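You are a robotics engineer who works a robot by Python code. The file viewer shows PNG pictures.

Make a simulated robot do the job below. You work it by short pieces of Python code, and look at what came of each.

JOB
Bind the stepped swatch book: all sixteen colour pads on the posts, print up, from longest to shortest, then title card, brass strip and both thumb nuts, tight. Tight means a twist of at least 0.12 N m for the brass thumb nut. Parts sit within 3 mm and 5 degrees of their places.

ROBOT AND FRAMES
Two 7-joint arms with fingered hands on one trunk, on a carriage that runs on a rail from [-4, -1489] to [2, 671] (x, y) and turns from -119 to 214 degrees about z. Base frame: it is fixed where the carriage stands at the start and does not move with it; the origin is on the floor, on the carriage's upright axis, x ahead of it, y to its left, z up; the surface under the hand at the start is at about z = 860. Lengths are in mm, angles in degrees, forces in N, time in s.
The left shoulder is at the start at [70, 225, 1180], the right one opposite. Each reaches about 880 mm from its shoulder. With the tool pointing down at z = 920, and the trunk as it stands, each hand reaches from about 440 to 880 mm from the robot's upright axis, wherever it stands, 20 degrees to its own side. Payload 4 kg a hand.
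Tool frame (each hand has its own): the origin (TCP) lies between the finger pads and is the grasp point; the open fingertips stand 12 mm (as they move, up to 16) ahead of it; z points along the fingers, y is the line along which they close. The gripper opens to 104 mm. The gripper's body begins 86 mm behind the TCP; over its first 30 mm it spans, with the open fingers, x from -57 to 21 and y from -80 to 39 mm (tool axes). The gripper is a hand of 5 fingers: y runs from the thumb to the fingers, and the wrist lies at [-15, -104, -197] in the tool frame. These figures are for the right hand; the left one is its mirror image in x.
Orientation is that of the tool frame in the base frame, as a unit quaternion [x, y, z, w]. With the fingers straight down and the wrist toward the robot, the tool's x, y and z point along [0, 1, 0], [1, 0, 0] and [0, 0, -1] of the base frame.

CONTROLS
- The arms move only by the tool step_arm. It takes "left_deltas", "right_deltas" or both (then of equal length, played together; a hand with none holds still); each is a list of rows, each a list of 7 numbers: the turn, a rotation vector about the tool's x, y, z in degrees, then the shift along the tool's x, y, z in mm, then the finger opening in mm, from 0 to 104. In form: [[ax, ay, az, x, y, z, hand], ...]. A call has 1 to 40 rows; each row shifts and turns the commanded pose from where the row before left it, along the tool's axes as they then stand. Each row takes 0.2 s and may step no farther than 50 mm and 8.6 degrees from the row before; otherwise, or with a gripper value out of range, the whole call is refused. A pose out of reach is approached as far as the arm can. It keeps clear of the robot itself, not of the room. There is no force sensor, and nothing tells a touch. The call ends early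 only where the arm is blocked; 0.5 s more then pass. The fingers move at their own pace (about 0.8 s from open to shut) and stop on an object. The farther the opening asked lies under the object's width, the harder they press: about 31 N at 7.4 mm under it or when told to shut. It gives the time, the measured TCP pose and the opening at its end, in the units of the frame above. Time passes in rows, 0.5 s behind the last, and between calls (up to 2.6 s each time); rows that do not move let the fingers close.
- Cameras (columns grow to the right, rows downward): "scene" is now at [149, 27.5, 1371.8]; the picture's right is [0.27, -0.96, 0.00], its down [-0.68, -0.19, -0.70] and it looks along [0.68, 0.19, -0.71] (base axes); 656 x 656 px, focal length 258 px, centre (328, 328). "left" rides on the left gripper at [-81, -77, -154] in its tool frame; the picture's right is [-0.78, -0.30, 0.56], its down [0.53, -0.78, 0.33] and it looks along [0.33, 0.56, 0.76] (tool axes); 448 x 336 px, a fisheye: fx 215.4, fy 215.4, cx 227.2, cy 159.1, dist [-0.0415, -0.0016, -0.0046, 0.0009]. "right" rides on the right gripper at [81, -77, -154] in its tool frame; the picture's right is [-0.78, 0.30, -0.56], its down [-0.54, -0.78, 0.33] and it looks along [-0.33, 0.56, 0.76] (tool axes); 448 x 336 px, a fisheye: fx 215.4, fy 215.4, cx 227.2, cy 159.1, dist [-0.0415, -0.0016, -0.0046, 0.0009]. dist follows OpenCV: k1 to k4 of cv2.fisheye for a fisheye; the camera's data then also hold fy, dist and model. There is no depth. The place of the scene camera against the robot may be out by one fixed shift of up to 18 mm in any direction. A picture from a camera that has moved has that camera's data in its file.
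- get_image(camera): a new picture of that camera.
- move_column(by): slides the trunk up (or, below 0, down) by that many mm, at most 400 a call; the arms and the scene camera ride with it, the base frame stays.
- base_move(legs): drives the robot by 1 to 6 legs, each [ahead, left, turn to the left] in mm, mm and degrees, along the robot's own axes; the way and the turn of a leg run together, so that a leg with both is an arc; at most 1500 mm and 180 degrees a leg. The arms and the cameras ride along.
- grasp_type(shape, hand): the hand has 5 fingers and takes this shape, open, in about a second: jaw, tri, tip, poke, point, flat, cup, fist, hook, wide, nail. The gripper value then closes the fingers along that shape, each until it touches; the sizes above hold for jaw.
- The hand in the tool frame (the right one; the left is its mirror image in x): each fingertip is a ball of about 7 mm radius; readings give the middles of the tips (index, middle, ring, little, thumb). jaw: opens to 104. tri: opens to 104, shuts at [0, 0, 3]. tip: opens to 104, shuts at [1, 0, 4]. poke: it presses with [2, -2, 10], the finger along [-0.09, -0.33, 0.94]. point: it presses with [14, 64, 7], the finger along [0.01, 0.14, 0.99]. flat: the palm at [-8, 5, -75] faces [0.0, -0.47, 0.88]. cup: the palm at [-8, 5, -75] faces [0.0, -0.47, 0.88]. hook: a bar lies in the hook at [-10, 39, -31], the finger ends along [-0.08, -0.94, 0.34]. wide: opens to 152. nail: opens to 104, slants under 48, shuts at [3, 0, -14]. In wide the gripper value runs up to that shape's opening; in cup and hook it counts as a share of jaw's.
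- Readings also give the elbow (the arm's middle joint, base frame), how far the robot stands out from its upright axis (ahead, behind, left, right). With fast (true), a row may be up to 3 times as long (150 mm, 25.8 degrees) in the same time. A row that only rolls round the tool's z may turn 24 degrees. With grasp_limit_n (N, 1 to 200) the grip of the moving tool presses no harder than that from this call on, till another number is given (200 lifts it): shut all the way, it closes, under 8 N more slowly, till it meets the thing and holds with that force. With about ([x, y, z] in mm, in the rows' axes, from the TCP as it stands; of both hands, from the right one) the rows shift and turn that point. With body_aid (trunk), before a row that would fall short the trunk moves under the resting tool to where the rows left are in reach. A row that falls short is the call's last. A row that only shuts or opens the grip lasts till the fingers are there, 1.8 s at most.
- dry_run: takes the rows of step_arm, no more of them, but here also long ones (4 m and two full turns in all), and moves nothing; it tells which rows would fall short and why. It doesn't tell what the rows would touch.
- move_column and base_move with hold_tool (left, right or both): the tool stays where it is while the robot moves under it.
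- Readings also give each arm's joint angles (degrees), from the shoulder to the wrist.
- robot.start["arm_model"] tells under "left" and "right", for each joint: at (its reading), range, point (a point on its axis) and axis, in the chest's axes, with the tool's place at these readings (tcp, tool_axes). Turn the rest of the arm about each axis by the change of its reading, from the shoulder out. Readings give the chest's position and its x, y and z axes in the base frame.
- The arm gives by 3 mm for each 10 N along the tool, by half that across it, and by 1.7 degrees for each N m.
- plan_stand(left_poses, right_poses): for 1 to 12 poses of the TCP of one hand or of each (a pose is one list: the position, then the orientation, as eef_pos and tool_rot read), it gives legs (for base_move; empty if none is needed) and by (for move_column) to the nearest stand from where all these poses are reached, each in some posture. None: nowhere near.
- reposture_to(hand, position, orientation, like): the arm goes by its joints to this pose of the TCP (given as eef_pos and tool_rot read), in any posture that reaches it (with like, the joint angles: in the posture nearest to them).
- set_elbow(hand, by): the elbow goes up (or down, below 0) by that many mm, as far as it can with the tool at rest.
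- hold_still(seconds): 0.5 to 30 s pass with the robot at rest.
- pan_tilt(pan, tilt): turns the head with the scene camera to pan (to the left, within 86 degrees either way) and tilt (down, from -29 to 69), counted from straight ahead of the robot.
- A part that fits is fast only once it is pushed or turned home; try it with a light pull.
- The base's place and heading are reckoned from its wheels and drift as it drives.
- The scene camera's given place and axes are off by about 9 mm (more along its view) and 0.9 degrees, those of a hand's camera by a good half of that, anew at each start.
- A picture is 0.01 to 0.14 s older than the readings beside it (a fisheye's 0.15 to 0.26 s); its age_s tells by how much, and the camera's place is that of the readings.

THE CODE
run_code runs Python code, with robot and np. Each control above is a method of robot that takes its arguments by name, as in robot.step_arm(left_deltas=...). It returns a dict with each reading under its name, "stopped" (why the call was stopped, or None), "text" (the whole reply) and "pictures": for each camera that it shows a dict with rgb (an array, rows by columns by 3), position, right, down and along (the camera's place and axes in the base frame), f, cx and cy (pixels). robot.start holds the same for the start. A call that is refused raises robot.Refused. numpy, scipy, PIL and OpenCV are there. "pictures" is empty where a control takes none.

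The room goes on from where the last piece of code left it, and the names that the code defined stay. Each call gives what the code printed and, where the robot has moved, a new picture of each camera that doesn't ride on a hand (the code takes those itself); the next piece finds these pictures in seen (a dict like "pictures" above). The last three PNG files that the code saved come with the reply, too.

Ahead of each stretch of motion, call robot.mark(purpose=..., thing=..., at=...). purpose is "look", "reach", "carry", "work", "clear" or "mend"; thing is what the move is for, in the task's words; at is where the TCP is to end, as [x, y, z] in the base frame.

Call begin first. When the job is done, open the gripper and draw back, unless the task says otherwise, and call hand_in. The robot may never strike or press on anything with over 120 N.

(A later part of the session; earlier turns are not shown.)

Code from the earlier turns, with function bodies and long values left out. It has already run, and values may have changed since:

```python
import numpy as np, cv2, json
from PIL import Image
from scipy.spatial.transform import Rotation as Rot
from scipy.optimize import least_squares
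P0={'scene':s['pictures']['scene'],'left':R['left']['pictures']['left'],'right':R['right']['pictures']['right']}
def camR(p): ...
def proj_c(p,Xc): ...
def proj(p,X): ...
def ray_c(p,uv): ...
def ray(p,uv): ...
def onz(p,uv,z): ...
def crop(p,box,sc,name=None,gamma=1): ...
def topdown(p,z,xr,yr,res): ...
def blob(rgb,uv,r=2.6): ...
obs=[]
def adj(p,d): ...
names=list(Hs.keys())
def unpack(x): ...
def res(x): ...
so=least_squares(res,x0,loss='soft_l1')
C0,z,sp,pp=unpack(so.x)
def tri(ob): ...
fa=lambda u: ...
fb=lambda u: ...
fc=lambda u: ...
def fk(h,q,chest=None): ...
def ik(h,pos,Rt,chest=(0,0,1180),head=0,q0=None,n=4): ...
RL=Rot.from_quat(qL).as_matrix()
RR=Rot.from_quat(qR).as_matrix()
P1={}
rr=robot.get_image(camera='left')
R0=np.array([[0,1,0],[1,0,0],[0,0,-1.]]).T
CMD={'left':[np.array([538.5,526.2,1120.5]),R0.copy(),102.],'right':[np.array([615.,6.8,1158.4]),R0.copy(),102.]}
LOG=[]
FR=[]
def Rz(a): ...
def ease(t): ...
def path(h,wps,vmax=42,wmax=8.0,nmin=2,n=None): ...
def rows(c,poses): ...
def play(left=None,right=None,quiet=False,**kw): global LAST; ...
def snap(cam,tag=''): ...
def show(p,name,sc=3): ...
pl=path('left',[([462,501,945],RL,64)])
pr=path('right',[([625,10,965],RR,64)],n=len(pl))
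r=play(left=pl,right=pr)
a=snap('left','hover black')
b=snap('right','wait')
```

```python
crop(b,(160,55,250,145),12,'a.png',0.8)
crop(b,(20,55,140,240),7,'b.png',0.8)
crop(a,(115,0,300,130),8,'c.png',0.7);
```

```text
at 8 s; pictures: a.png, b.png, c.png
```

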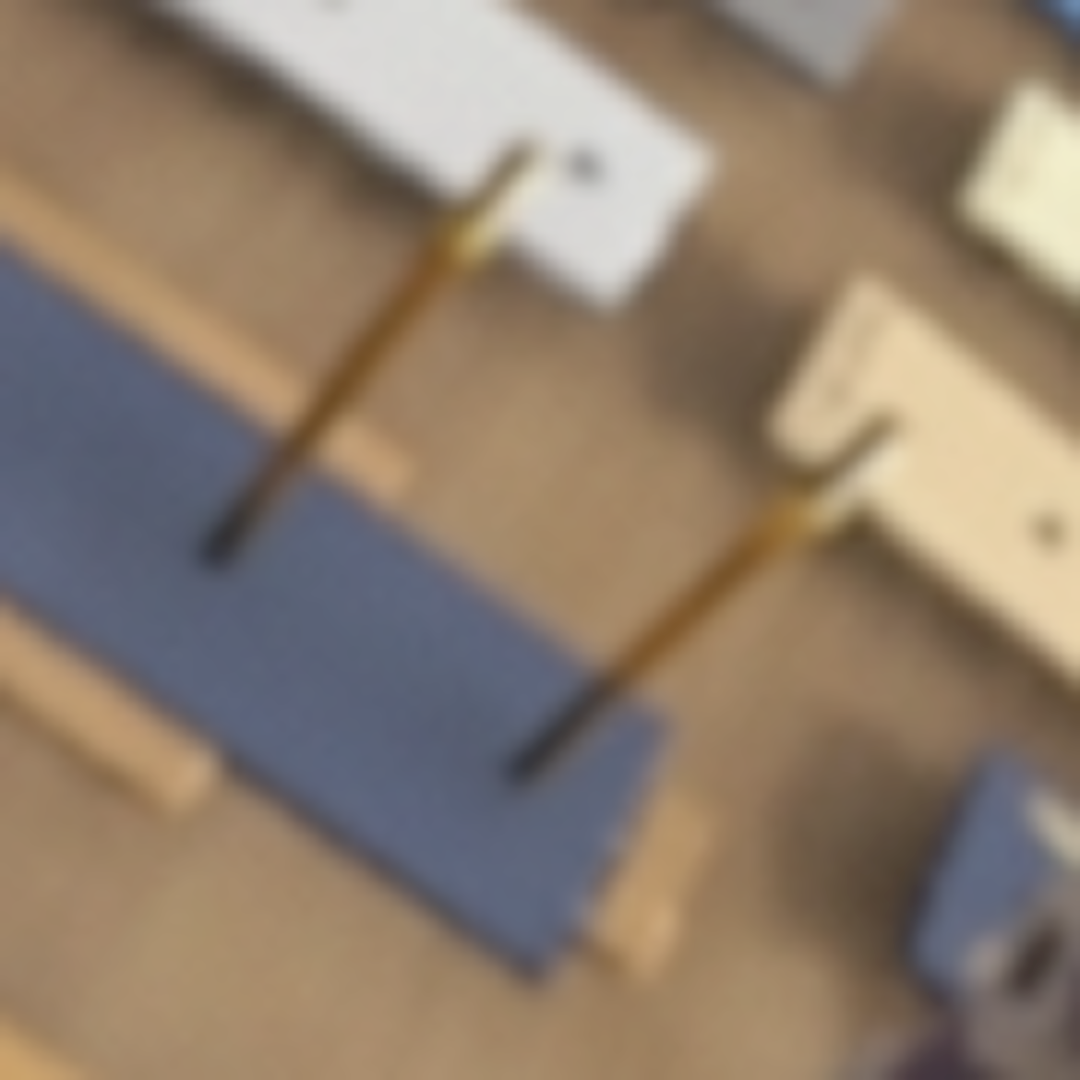

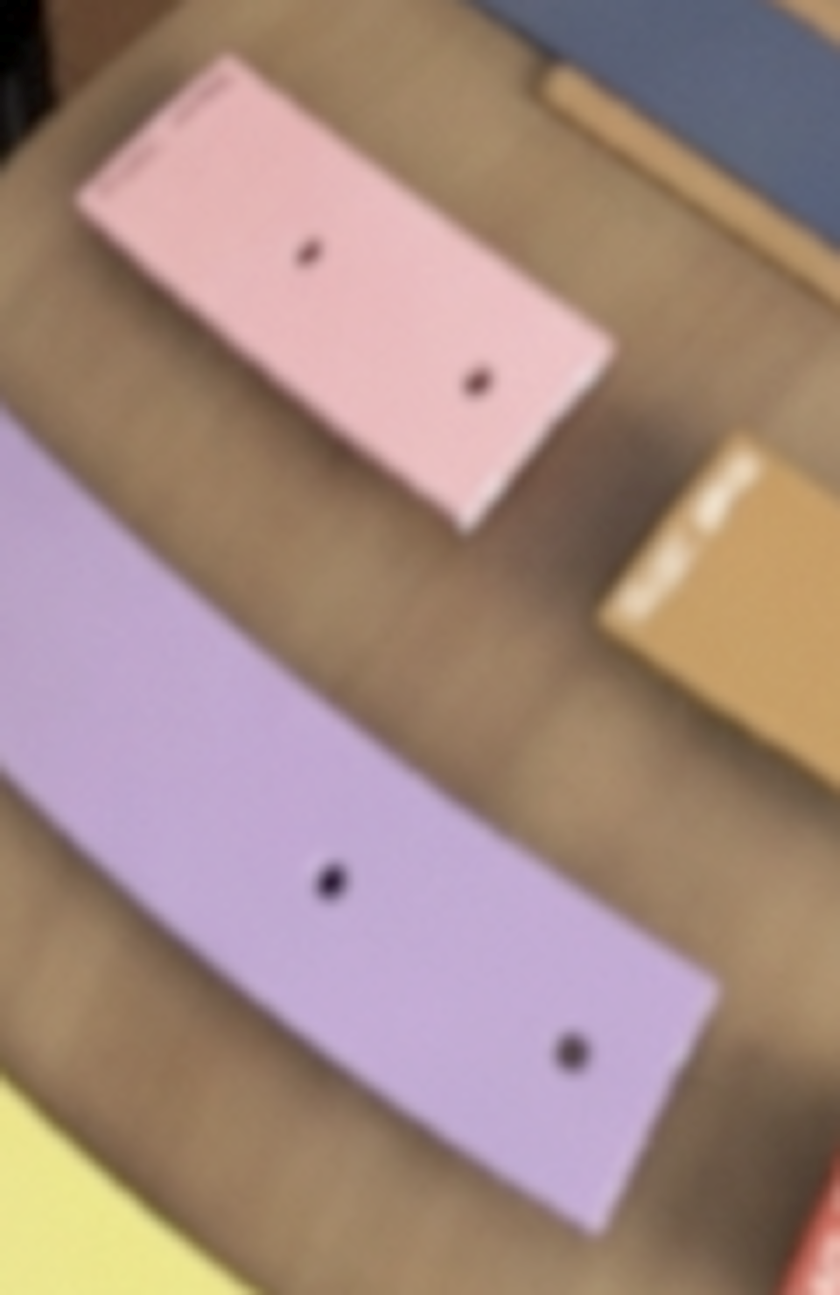

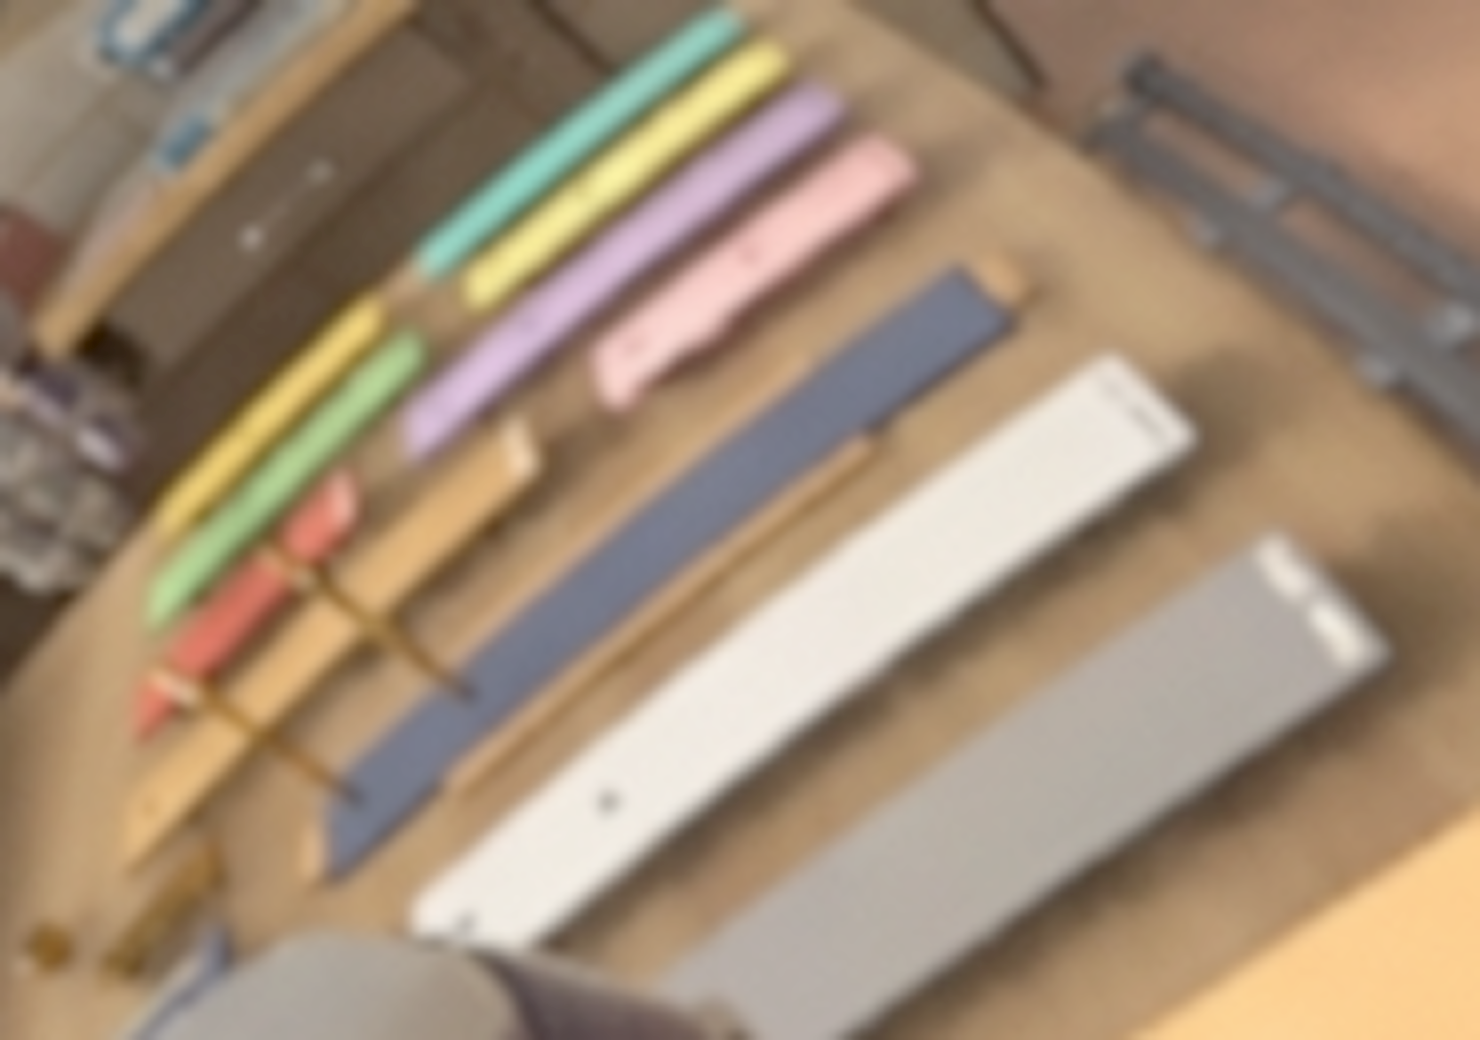

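```python
from scipy.ndimage import map_coordinates
order=['black','grey','lgrey','tan','purple','blue','teal','green','yellow','gold','orange','red','pink','sand','cream','white']
# object: x,y of far hole, z top, yaw, pitch, roll, length, width, end margin, thickness
OBJ={}
for k,n in enumerate(order+['title']):
    a_=pp[names.index(n)]
    OBJ[n]=dict(p=np.array([a_[0],a_[1],892.5,-0.3,0,0]),L=235-9.5*k if n!='title' else 82,W=44.,e=16.,t=3.)
OBJ['cover']=dict(p=np.array([590.3,156.5,886,-0.3,0,0]),L=241,W=46.,e=16.,t=3.)
G=dict(sp=47.1)
def oR(p6): return Rot.from_euler('ZYX',p6[3:6],degrees=True).as_matrix()
def o2w(o,loc): return np.asarray(loc,float)@oR(o['p']).T+o['p'][:3]
HM={}
pl_=np.array([(0,590),(150,560),(230,520),(440,345),(540,345),(640,375),(715,470),(700,520),(650,545),(660,640),(690,660),(790,690),(790,770),(660,800),(600,800),(480,720),(450,790),(370,880),(370,940),(290,1008),(0,1008)])/3
m=np.zeros((336,448),np.uint8); cv2.fillPoly(m,[pl_.astype(np.int32)],1); HM['left']=m
pr_=pl_.copy(); pr_[:,0]=454.4-pr_[:,0]; pr_[:,1]+=3; m=np.zeros((336,448),np.uint8); cv2.fillPoly(m,[pr_.astype(np.int32)],1); HM['right']=m
for c_ in ('left','right'):
    yy,xx=np.mgrid[:336,:448]; HM[c_]=cv2.dilate(HM[c_],np.ones((5,5),np.uint8))|(np.hypot(xx-227.2,yy-159.1)>216).astype(np.uint8)
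def samp(im,uv): return np.stack([map_coordinates(im[...,c],[uv[...,1],uv[...,0]],order=1,mode='nearest') for c in range(3)],-1)
def locpts(o,spec):
    # spec rows: side(0 left,1 right,2 far,3 near), s in 0..1, depth fraction
    sd,s_,df=spec.T; x=np.where(sd<2,o['e']-s_*o['L'],np.where(sd==2,o['e'],o['e']-o['L']))
    y=np.where(sd==0,o['W']/2,np.where(sd==1,-o['W']/2,(s_-.5)*o['W']))
    return np.stack([x,y,-df*o['t']],-1)
NRM=np.array([[0,1,0],[0,-1,0],[1,0,0],[-1,0,0.]])
def edges(p,o,rng=2.0,step=8,mask=True,half=2.5):
    im=p.setdefault('imf',p['rgb'].astype(np.float32)); H,Wd=im.shape[:2]
    sp_=[(sd,s_,0) for sd in(0,1) for s_ in np.linspace(5/o['L'],1-5/o['L'],int(o['L']/step))]+[(sd,s_,0) for sd in(2,3) for s_ in np.linspace(.15,.85,6)]
    spec=np.array(sp_,float); Rm=oR(o['p']); X=o2w(o,locpts(o,spec)); N=NRM[spec[:,0].astype(int)]@Rm.T
    face=((p['position']-X)*N).sum(1)>0; spec[:,2]=face*0.5; X=o2w(o,locpts(o,spec))
    T=np.cross(N,Rm[:,2]); u=proj(p,X); t=proj(p,X+T)-u; t/=np.linalg.norm(t,axis=1)[:,None]
    n=np.stack([t[:,1],-t[:,0]],1); dn=((proj(p,X+N)-u)*n).sum(1); n*=np.sign(dn)[:,None]
    ok=(u[:,0]>6)&(u[:,0]<Wd-7)&(u[:,1]>6)&(u[:,1]<H-7)&(np.abs(dn)*o['W']>9)&((X-p['position'])@p['along']>20)
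    if mask and p['cam'] in HM: ok&=HM[p['cam']][np.clip(u[:,1],0,H-1).astype(int),np.clip(u[:,0],0,Wd-1).astype(int)]==0
    if ok.sum()<3: return None
    spec,u,n,t=spec[ok],u[ok],n[ok],t[ok]
    ss=np.arange(-rng-half,rng+half+.01,.25)
    pr=sum(samp(im,u[:,None]+n[:,None]*ss[None,:,None]+t[:,None]*k) for k in(-1,0,1))/3
    col=np.median(pr[:,0:3].mean(1),0); out=[]; hh=int(half/.25)
    for i in range(len(u)):
        g=np.linalg.norm(pr[i,4:]-pr[i,:-4],axis=1); g=np.r_[0,0,g,0,0]
        j=hh+np.argmax(g[hh:len(ss)-hh]); ci,co=pr[i,j-hh],pr[i,j+hh]; d=ci-co; dd=np.linalg.norm(d)
        if dd<28 or np.linalg.norm(ci-col)>38 or j==hh or j==len(ss)-hh-1: continue
        f=(pr[i,j-hh:j+hh+1]-co)@d/dd**2
        k=np.where((f[:-1]>=.5)&(f[1:]<.5))[0]
        if len(k)!=1: continue
        k=k[0]; so_=ss[j-hh+k]+.25*(f[k]-.5)/(f[k]-f[k+1])
        out.append(np.r_[spec[i],u[i]+n[i]*so_,n[i],np.sign(d.sum())])
    return np.array(out) if len(out)>2 else None
def holes(p,o,mask=True,tol=2.0):
    out=[]; H,Wd=p['rgb'].shape[:2]
    for i in(0,1):
        X=o2w(o,[-i*G['sp'],0,0]); u=proj(p,X); D=np.linalg.norm(X-p['position'])
        if not(8<u[0]<Wd-9 and 8<u[1]<H-9) or (X-p['position'])@p['along']<20: continue
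        if mask and p['cam'] in HM and HM[p['cam']][int(u[1]),int(u[0])]: continue
        if (p['position'][2]-X[2])/D<0.5: continue
        r_=3.0*p['f']/D+1.2
        try: u1=blob(p['rgb'],u,r_)
        except Exception: continue
        if not np.all(np.isfinite(u1)): continue
        im=p.setdefault('imf',p['rgb'].astype(np.float32)); an=np.linspace(0,2*np.pi,12,endpoint=False)
        ring=samp(im,u1+(r_+1)*np.c_[np.cos(an),np.sin(an)]); cc=samp(im,u1[None])[0]
        con=np.linalg.norm(ring.mean(0)-cc)
        if np.linalg.norm(u1-u)<tol and con>20 and ring.std(0).max()<con*0.2: out.append(np.r_[i,u1])
    return np.array(out) if out else None
def overlay(p,objs,name,sc=3,box=None,E=None,extra=None,gamma=1):
    H,Wd=p['rgb'].shape[:2]; box=box or (0,0,Wd,H); im=crop(p,box,sc,gamma=gamma).copy(); off=np.array(box[:2])
    def px(u): return tuple(np.round(((u-off+.5)*sc-.5)*16).astype(int).tolist())
    for o in objs:
        for sd in range(4):
            spec=np.array([(sd,s_,0) for s_ in np.linspace(0,1,12)]); X=o2w(o,locpts(o,spec))
            if ((X-p['position'])@p['along']).min()<10: continue
            u=proj(p,X)
            for a_,b_ in zip(u,u[1:]): cv2.line(im,px(a_),px(b_),(0,255,255),1,cv2.LINE_AA,4)
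        for i in(0,1):
            an=np.linspace(0,2*np.pi,17); u=proj(p,o2w(o,np.c_[-i*G['sp']+3*np.cos(an),3*np.sin(an),0*an]))
            for a_,b_ in zip(u,u[1:]): cv2.line(im,px(a_),px(b_),(0,255,255),1,cv2.LINE_AA,4)
    if E is not None:
        for u in E: cv2.circle(im,px(u),32,(255,0,0),-1,cv2.LINE_AA,4)
    if extra is not None:
        for X in extra: cv2.drawMarker(im,tuple((np.array(px(proj(p,X)))/16).round().astype(int).tolist()),(0,255,0),cv2.MARKER_CROSS,9,1)
    if name: Image.fromarray(im).save(name)
    return im
MNT={c_:so.x[6*i:6*i+6].copy() for i,c_ in enumerate(['scene','left','right'])}
for c_ in P0: p=dict(P0[c_]); p['cam']=c_; p['tag']='P0'; FR.append(p)
overlay(adj(a,MNT['left']),OBJ.values(),'a.png'); overlay(adj(b,MNT['right']),OBJ.values(),'b.png'); overlay(adj(FR[2],MNT['right']),OBJ.values(),'c.png');
```

```text
at 8 s; pictures: a.png, b.png, c.png
```

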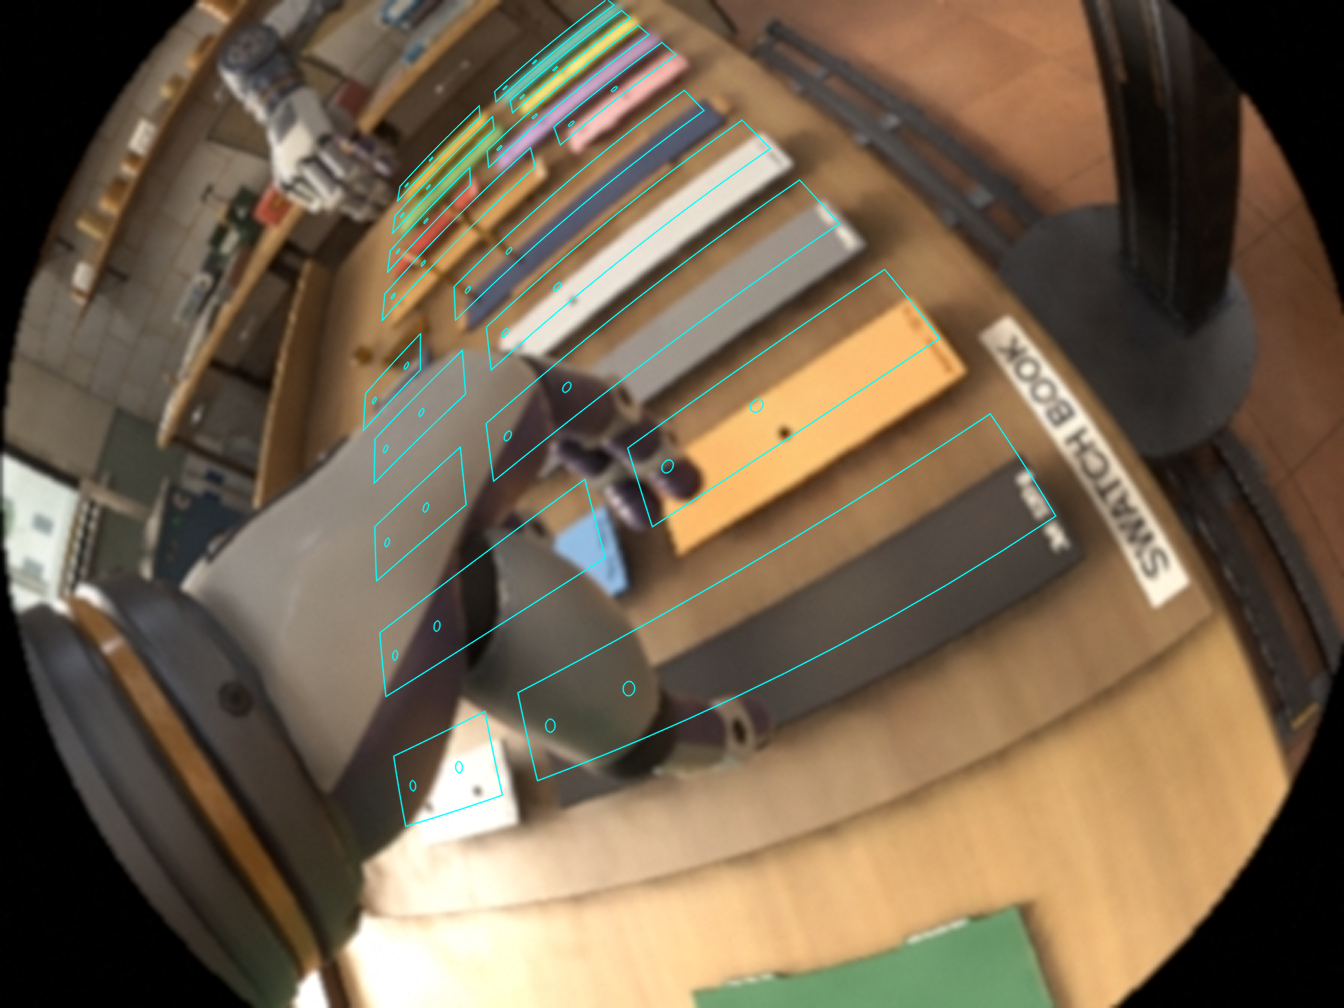

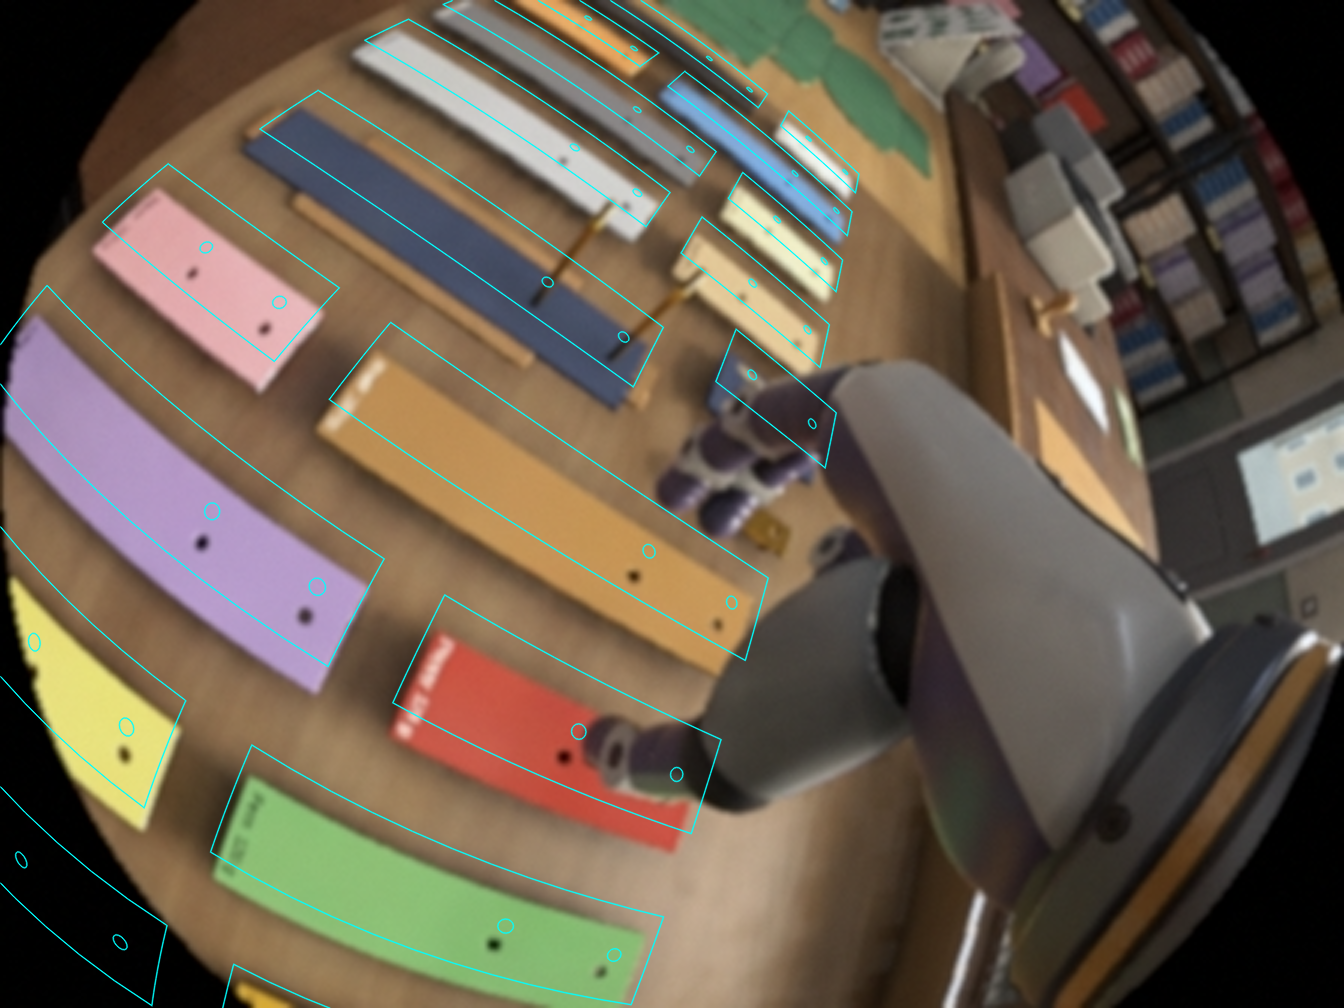

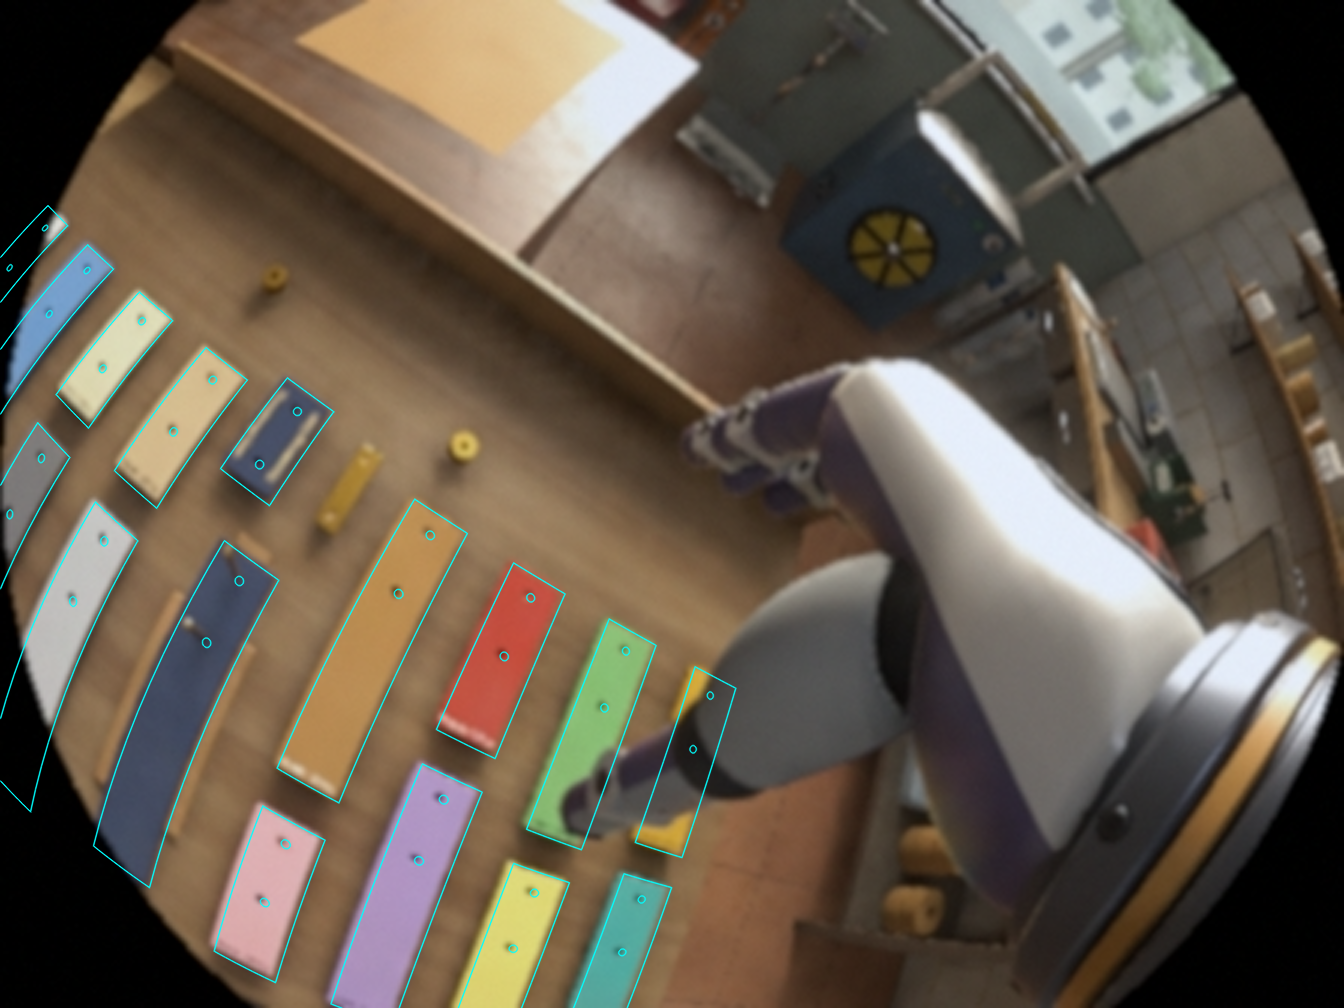

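```python
print([(i,p['cam'],p['tag']) for i,p in enumerate(FR)])
man={3:{'orange':[None,(784,433)],'lgrey':[None,(573,300)],'white':[None,(477,791)]},
4:{'pink':[(265,329),(192,273)],'purple':[(305,616),(202,543)],'tan':[(717,624),(633,576)],'red':[None,(563,757)],'green':[(601,971),(493,944)],'yellow':[(124,754),None],'lgrey':[(626,206),(563,161)],'sand':[(797,344),(742,297)],'cream':[(815,272),(768,231)],'grey':[(681,160),(628,120)]},
2:{'pink':[(281,841),(260,898)],'purple':[(439,797),(415,857)],'tan':[(427,530),(395,591)],'red':[(527,595),(501,653)],'green':[(623,649),(601,706)],'sand':[(210,377),(171,428)],'cream':[(141,318),(101,365)],'lgrey':[(101,537),(71,597)],'blue':[(87,267),(48,311)]},
1:{'white':[(822,454),(849,509)],'blue':[(918,389),(954,442)],'cream':[(1014,326),(1053,374)],'sand':[(1098,268),(1139,312)],'black':[(895,601),(924,665)],'orange':[(1081,670),(1112,739)],'grey':[(1121,470),(1161,533)],'lgrey':[(1220,412),(1260,471)]}}
for p in FR: p['d']=np.zeros(6); p['E']={}; p['H']={}
for i,d_ in man.items():
    for n,hs in d_.items(): FR[i]['H'][n]=np.array([np.r_[k,blob(FR[i]['rgb'],np.array(u)/3-.5,2.6)] for k,u in enumerate(hs) if u is not None])
for cam,n,i,u in obs:
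    p=[q for q in FR if q['tag']=='P0' and q['cam']==cam][0]
    p['H'][n]=np.vstack([p['H'].get(n,np.zeros((0,3))),np.r_[i,u]])
G.update(z=885.,W=45.,e=16.,t=3.,bias=0.,base=np.zeros(3))
def camof(p,d=None,mnt=None):
    """true camera: reading error d (mm, deg; about the TCP, base axes), then mount error"""
    d=p['d'] if d is None else d; mnt=MNT[p['cam']] if mnt is None else mnt
    Rc=p.get('_R'); 
    if Rc is None: Rc=p['_R']=camR(p)
    Rd=Rot.from_rotvec(np.radians(d[3:])).as_matrix()
    c0=p['position']+(Rc[2]*187+Rc[1]*34 if p['cam']!='scene' else 0)
    pos=c0+Rd@(p['position']-c0)+d[:3]; Rc=Rc@Rd.T
    if p['tag']=='P0':
        Rb=Rz(G['base'][2]); pos=Rb@pos+[G['base'][0],G['base'][1],0]; Rc=Rc@Rb.T
    pos=pos+mnt[:3]@Rc; Rc=Rot.from_rotvec(np.radians(mnt[3:])).as_matrix()@Rc
    q=dict(p); q['position']=pos; q['right'],q['down'],q['along']=Rc; q['R']=Rc; return q
def camR(p):
    if 'R' in p and p['R'][0,0]==p['right'][0]: return p['R']
    M=np.array([p['right'],p['down'],p['along']],float)
    U,_,Vt=np.linalg.svd(M); return U@Vt
def ores(q,o,E,H):
    r=[]
    if E is not None:
        u=proj(q,o2w(o,locpts(o,E[:,:3]))); sg=np.where(E[:,2]>0,0.6,0.3)
        r.append((((u-E[:,3:5])*E[:,5:7]).sum(1)+G['bias']*E[:,7])/sg)
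    if H is not None:
        loc=np.zeros((len(H),3)); loc[:,0]=-H[:,0]*G['sp']; loc[:,2]=-G.get('hz',0.)
        r.append(((proj(q,o2w(o,loc))-H[:,1:])/0.25).ravel())
    return np.concatenate(r) if r else np.zeros(0)
def BA(frames,useE=True,nfev=15):
    on=list(OBJ.keys())
    def pack():
        x=[MNT['scene'],MNT['left'],MNT['right'],[G['z'],G['W'],G['e'],G['t'],G['sp'],G['bias'],G.get('hz',0.)],G['base'],[OBJ['cover']['p'][2],OBJ['cover']['W'],OBJ['title']['W']]]
        x+=[[*OBJ[n]['p'][[0,1,3]],OBJ[n]['L']] for n in on]+[p['d'] for p in frames]
        return np.concatenate(x)
    def setx(x):
        for i,c_ in enumerate(['scene','left','right']): MNT[c_]=x[6*i:6*i+6].copy()
        G['z'],G['W'],G['e'],G['t'],G['sp'],G['bias'],G['hz']=x[18:25]; G['base']=x[25:28].copy()
        for i,n in enumerate(on):
            v=x[31+4*i:35+4*i]; o=OBJ[n]; o['p']=np.array([v[0],v[1],G['z'],v[2],0,0]); o['L']=v[3]; o['W']=G['W']; o['e']=G['e']; o['t']=G['t']
        OBJ['cover']['p'][2]=x[28]; OBJ['cover']['W']=x[29]; OBJ['title']['W']=x[30]
        k=31+4*len(on)
        for i,p in enumerate(frames): p['d']=x[k+6*i:k+6*i+6].copy()
    x0=pack()
    def f(x):
        setx(x); r=[]
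        for p in frames:
            q=camof(p)
            for n in set(p['E'])|set(p['H']):
                if n in OBJ: r.append(ores(q,OBJ[n],p['E'].get(n) if useE else None,p['H'].get(n)))
        r=np.concatenate(r); r=np.sign(r)*np.sqrt(4*np.log1p(r*r/4))*(0.6 if useE else 1)
        pr=[MNT['scene']/[11,11,11,1,1,1],MNT['left']/[4,4,4,.5,.5,.5],MNT['right']/[4,4,4,.5,.5,.5],G['base']/[2,3,.2],[(G['t']-3)/1,G['bias']/.2,G['hz']/.5],(x-x0)/200]
        pr+=[p['d']/[.7,.7,.7,.12,.12,.12] for p in frames]
        return np.concatenate([r]+pr)
    o=least_squares(f,x0,max_nfev=nfev,x_scale='jac'); setx(o.x)
    cov=np.linalg.pinv(o.jac.T@o.jac); sd=np.sqrt(np.diag(cov))
    print('rms',np.sqrt(np.mean(o.fun**2)),len(o.fun),{k:np.round(v,2) for k,v in G.items()}); print('mnt',MNT); print('sd',sd[:31])
    for p in frames: print(p['cam'],p['tag'],p['d'])
import time; t0=time.time()
BA(FR,useE=False); print(time.time()-t0)
```

```text
[(0, 'scene', 'P1'), (1, 'left', 'P1'), (2, 'right', 'P1'), (3, 'left', 'hover black'), (4, 'right', 'wait'), (5, 'scene', 'hover black'), (6, 'scene', 'P0'), (7, 'left', 'P0'), (8, 'right', 'P0')]
rms 0.42570756142707517 497 {'sp': np.float64(48.42), 'z': np.float64(880.38), 'W': np.float64(45.0), 'e': np.float64(16.0), 't': np.float64(3.0), 'bias': np.float64(-0.0), 'base': array([ 0.33, -1.08,  0.01]), 'hz': np.float64(0.0)}
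mnt {'scene': array([-8.33, -2.11, -9.28,  0.07, -1.09, -1.09]), 'left': array([-3.89,  1.18,  0.85, -0.07, -0.09,  0.53]), 'right': array([ 4.19, -1.97,  6.79,  0.05, -0.57,  0.21])}
sd [  1.99   2.57   2.31   0.17   0.18   0.15   1.75   1.42   2.21   0.15   0.13   0.11   1.7    1.35   2.19   0.13   0.11   0.11   2.87 200.   200.
   1.     0.14   0.2    0.5    0.85   1.18   0.09 200.   200.   200.  ]
scene P1 [ 0.  0. -0. -0. -0. -0.]
left P1 [ 0.25  0.04 -0.59  0.05 -0.01 -0.08]
right P1 [ 0.01  0.06 -0.33  0.03  0.01  0.1 ]
left hover black [-0.17  0.03  0.61 -0.03  0.    0.11]
right wait [-0.14 -0.07  0.37 -0.05 -0.01 -0.13]
scene hover black [ 0.  0. -0.  0. -0. -0.]
scene P0 [-0.03  0.03  0.03 -0.    0.   -0.02]
left P0 [-0.19  0.25  0.01 -0.08  0.03 -0.02]
right P0 [ 0.26 -0.33 -0.1  -0.04 -0.05  0.02]
18.9871883392334
at 8 s; pictures: none, as the robot has not moved
```

```python
for k,n in enumerate(order): OBJ[n]['L']=(235-9.5*k)*1.025
OBJ['title']['L']=82; OBJ['cover']['L']=247
X=tri([(camof(FR[4]),np.array([612,357])/3-.5),(camof(FR[7]),fb((632,565))),(camof(FR[8]),fc((194,688))),(camof(FR[6]),fa((398,528)))]); print(X)
OBJ['cover']['p'][:3]=X[0]; OBJ['cover']['p'][2]-=1.5
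def measure(p,rng=2.0,objs=None):
    q=camof(p); q['imf']=p.setdefault('imf',p['rgb'].astype(np.float32)); p['E']={}; p['H']={}
    for n in (objs or OBJ):
        o=OBJ[n]; E=edges(q,o,rng,half=2.5 if p['cam']!='scene' else 2.0)
        if E is not None: p['E'][n]=E
        H=holes(q,o) if n not in('cover','title') else None
        if H is not None: p['H'][n]=H
for p in FR: measure(p,3.0)
t0=time.time(); BA(FR,nfev=6); print(time.time()-t0)
for p in FR: measure(p,1.5)
BA(FR,nfev=6)
for n,o in OBJ.items(): print(n,o['p'][:4],round(o['L'],1),round(o['W'],1))
for i,nm in((3,'a.png'),(4,'b.png')): overlay(camof(FR[i]),OBJ.values(),nm,E=np.vstack([e[:,3:5] for e in FR[i]['E'].values()]))
```

```text
(array([597.13, 156.74, 874.03]), [array([-0.3,  0. ]), array([-0.1, -0.3]), array([-0.1, -0. ]), array([-0.,  0.])])
rms 0.3180566587575929 5596 {'sp': np.float64(48.42), 'z': np.float64(879.85), 'W': np.float64(45.17), 'e': np.float64(16.09), 't': np.float64(2.17), 'bias': np.float64(0.02), 'base': array([ 0.74, -0.47, -0.02]), 'hz': np.float64(0.03)}
mnt {'scene': array([ -8.32,  -1.  , -10.  ,   0.07,  -1.14,  -1.12]), 'left': array([-4.13,  2.08,  2.52, -0.2 , -0.18,  0.57]), 'right': array([ 3.83, -2.31,  7.1 ,  0.14, -0.62,  0.27])}
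sd [1.14 1.98 2.2  0.09 0.11 0.1  1.63 1.19 2.14 0.11 0.1  0.1  1.64 1.16 2.12 0.11 0.09 0.1  2.75 0.12 0.15 0.35 0.18 0.02 0.16 0.64 0.79 0.07 2.76
 0.2  0.76]
scene P1 [-0.43 -0.05  0.02  0.01 -0.   -0.02]
left P1 [ 0.54  0.24 -1.03 -0.01 -0.03 -0.08]
right P1 [ 0.22  0.29 -0.44  0.07 -0.04  0.11]
left hover black [-0.14 -0.14  0.55  0.   -0.03  0.18]
right wait [-0.05 -0.19  0.42 -0.09 -0.1  -0.16]
scene hover black [-0.24 -0.13  0.01  0.01  0.02 -0.02]
scene P0 [ 0.56  0.38  0.06 -0.02 -0.02  0.02]
left P0 [-0.65  0.06  0.47 -0.07  0.01 -0.1 ]
right P0 [ 0.18 -0.46 -0.06 -0.01 -0.05  0.04]
31.94524621963501
rms 0.31177733273498137 5601 {'sp': np.float64(48.42), 'z': np.float64(879.86), 'W': np.float64(45.17), 'e': np.float64(16.09), 't': np.float64(2.14), 'bias': np.float64(0.01), 'base': array([ 0.74, -0.47, -0.02]), 'hz': np.float64(0.03)}
mnt {'scene': array([ -8.32,  -1.  , -10.  ,   0.07,  -1.14,  -1.12]), 'left': array([-4.14,  2.09,  2.5 , -0.2 , -0.18,  0.57]), 'right': array([ 3.83, -2.31,  7.1 ,  0.14, -0.62,  0.26])}
sd [1.14 1.98 2.2  0.09 0.11 0.1  1.63 1.19 2.14 0.11 0.1  0.1  1.64 1.16 2.12 0.11 0.09 0.1  2.75 0.11 0.15 0.35 0.18 0.02 0.16 0.64 0.79 0.07 2.76
 0.2  0.74]
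scene P1 [-0.43 -0.05  0.01  0.01 -0.   -0.02]
left P1 [ 0.54  0.24 -1.01 -0.01 -0.03 -0.08]
right P1 [ 0.22  0.29 -0.44  0.07 -0.04  0.11]
left hover black [-0.14 -0.12  0.58 -0.02 -0.03  0.18]
right wait [-0.04 -0.19  0.42 -0.09 -0.1  -0.17]
scene hover black [-0.25 -0.13  0.01  0.01  0.02 -0.02]
scene P0 [ 0.56  0.38  0.06 -0.02 -0.02  0.01]
left P0 [-0.65  0.06  0.46 -0.06  0.02 -0.09]
right P0 [ 0.18 -0.47 -0.06 -0.   -0.05  0.04]
black [578.91 512.44 879.86  -0.37] 244.8 45.2
grey [569.54 342.66 879.86  -0.28] 231.0 45.2
lgrey [558.91 257.32 879.86  -0.34] 221.8 45.2
tan [698.45  55.83 879.86  -0.23] 211.2 45.2
purple [537.21 -28.91 879.86  -0.33] 201.2 45.2
blue [700.55 427.37 879.86  -0.29] 191.7 45.2
teal [ 515.87 -200.07  879.86   -0.31] 181.5 45.2
green [ 697.54 -115.41  879.86   -0.25] 171.7 45.2
yellow [ 496.39 -114.31  879.86   -0.29] 161.9 45.2
gold [ 696.89 -200.81  879.86   -0.19] 151.7 45.2
orange [479.65 428.36 879.86  -0.3 ] 141.4 45.2
red [697.37 -29.62 879.86  -0.25] 119.6 45.2
pink [457.28  56.95 879.86  -0.35] 121.0 45.2
sand [699.48 256.56 879.86  -0.35] 110.9 45.2
cream [699.83 342.04 879.86  -0.3 ] 101.1 45.2
white [700.94 512.4  879.86  -0.22] 91.6 45.2
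title [718.66 186.21 879.86  -0.3 ] 79.1 43.5
cover [599.08 156.76 870.66  -0.3 ] 252.1 50.0
at 8 s; pictures: a.png, b.png
```

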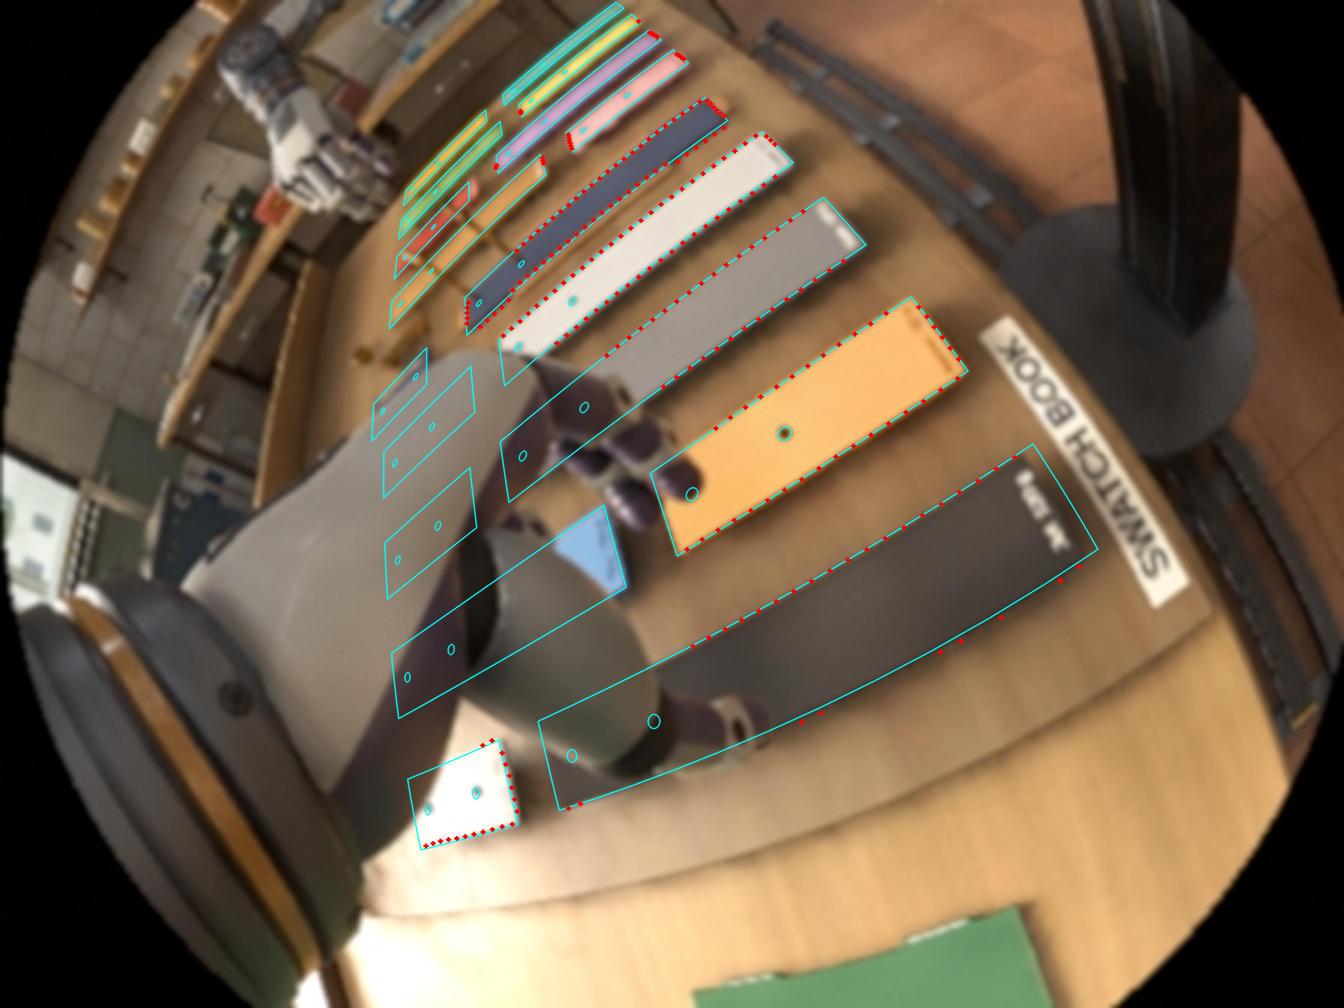

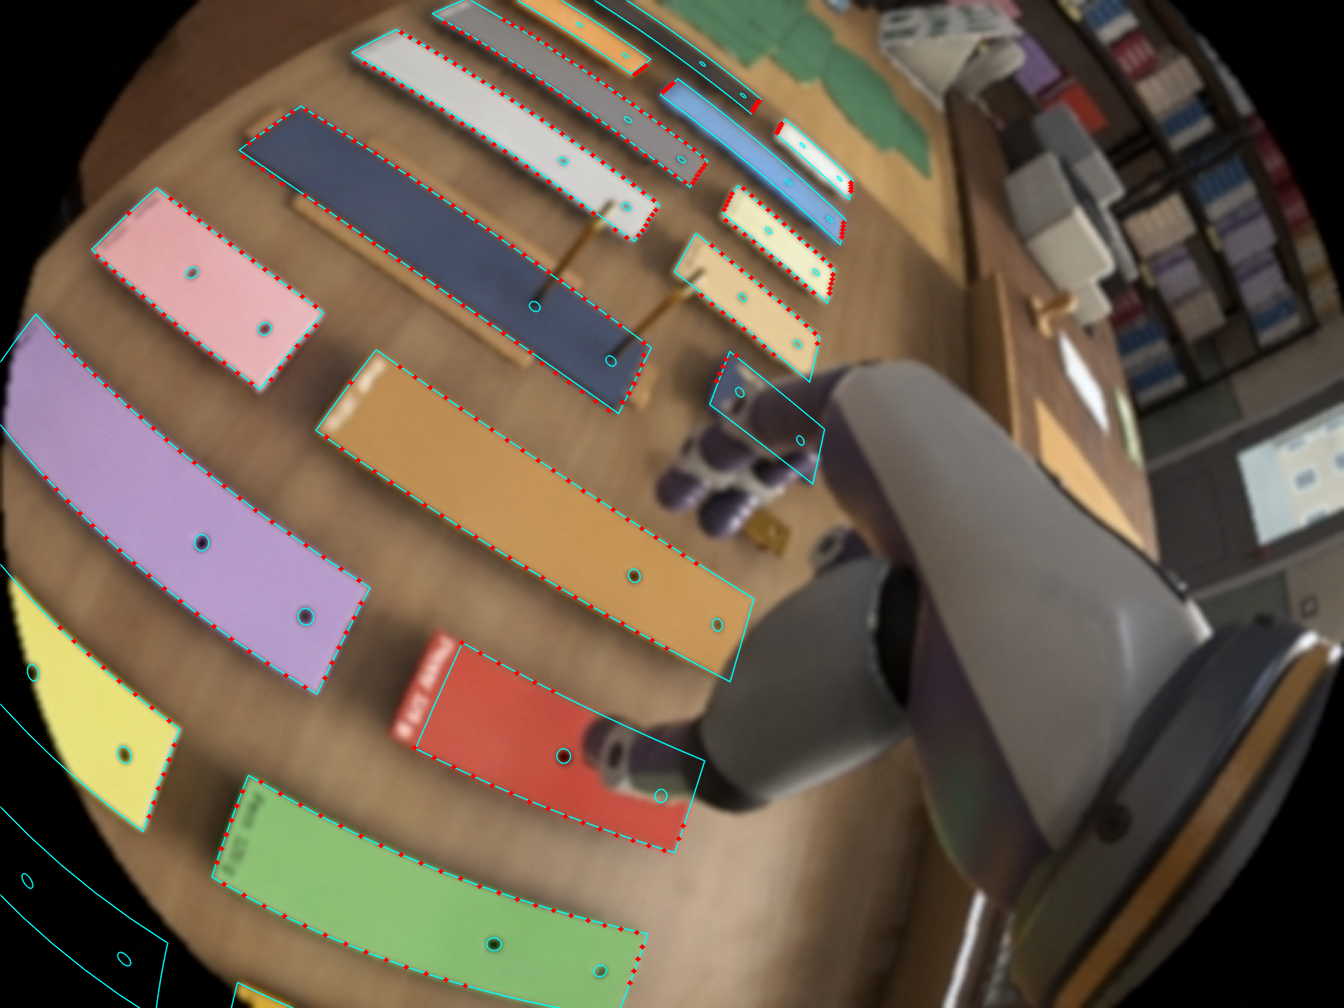

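```python
for k,n in enumerate(order): OBJ[n]['L']=241.4-10.0*k
def circ(im,q,X,r,box,sc,col=(0,255,0)):
    d=X-q['position']; d/=np.linalg.norm(d); e1=np.cross(d,[0,0,1.]); e1/=np.linalg.norm(e1); e2=np.cross(d,e1)
    an=np.linspace(0,2*np.pi,25); u=proj(q,X+r*(np.cos(an)[:,None]*e1+np.sin(an)[:,None]*e2))
    cv2.polylines(im,[np.round(((u-box[:2]+.5)*sc-.5)*16).astype(np.int32)],False,col,1,cv2.LINE_AA,4)
def tipsW(h,r=None,d=None):
    r=r or LAST; Rm=Rot.from_quat(r[h+'_tool_rot']).as_matrix(); p=np.array(r[h+'_eef_pos'])
    if d is not None: p=p+d[:3]; Rm=Rot.from_rotvec(np.radians(d[3:])).as_matrix()@Rm
    return np.array(r[h+'_fingertips'])@Rm.T+p
TL=tipsW('left',d=FR[3]['d']); TR=tipsW('right',d=FR[4]['d'])
def tipview(p,T,box,sc,g=0.7):
    q=camof(p); im=crop(p,box,sc,gamma=g).copy()
    for X in T: circ(im,q,X,7,np.array(box),sc)
    return im
Image.fromarray(np.hstack([tipview(FR[3],TL,(165,120,275,275),7),tipview(FR[4],TR,(180,120,290,275),7)])).save('a.png')
Image.fromarray(np.hstack([tipview(FR[5],TL,(120,305,200,365),10),tipview(FR[5],TR,(350,240,430,300),10)])).save('b.png')
Image.fromarray(tipview(FR[3],TR,(75,15,150,85),12)).save('c.png')
```

```text
at 8 s; pictures: a.png, b.png, c.png
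```

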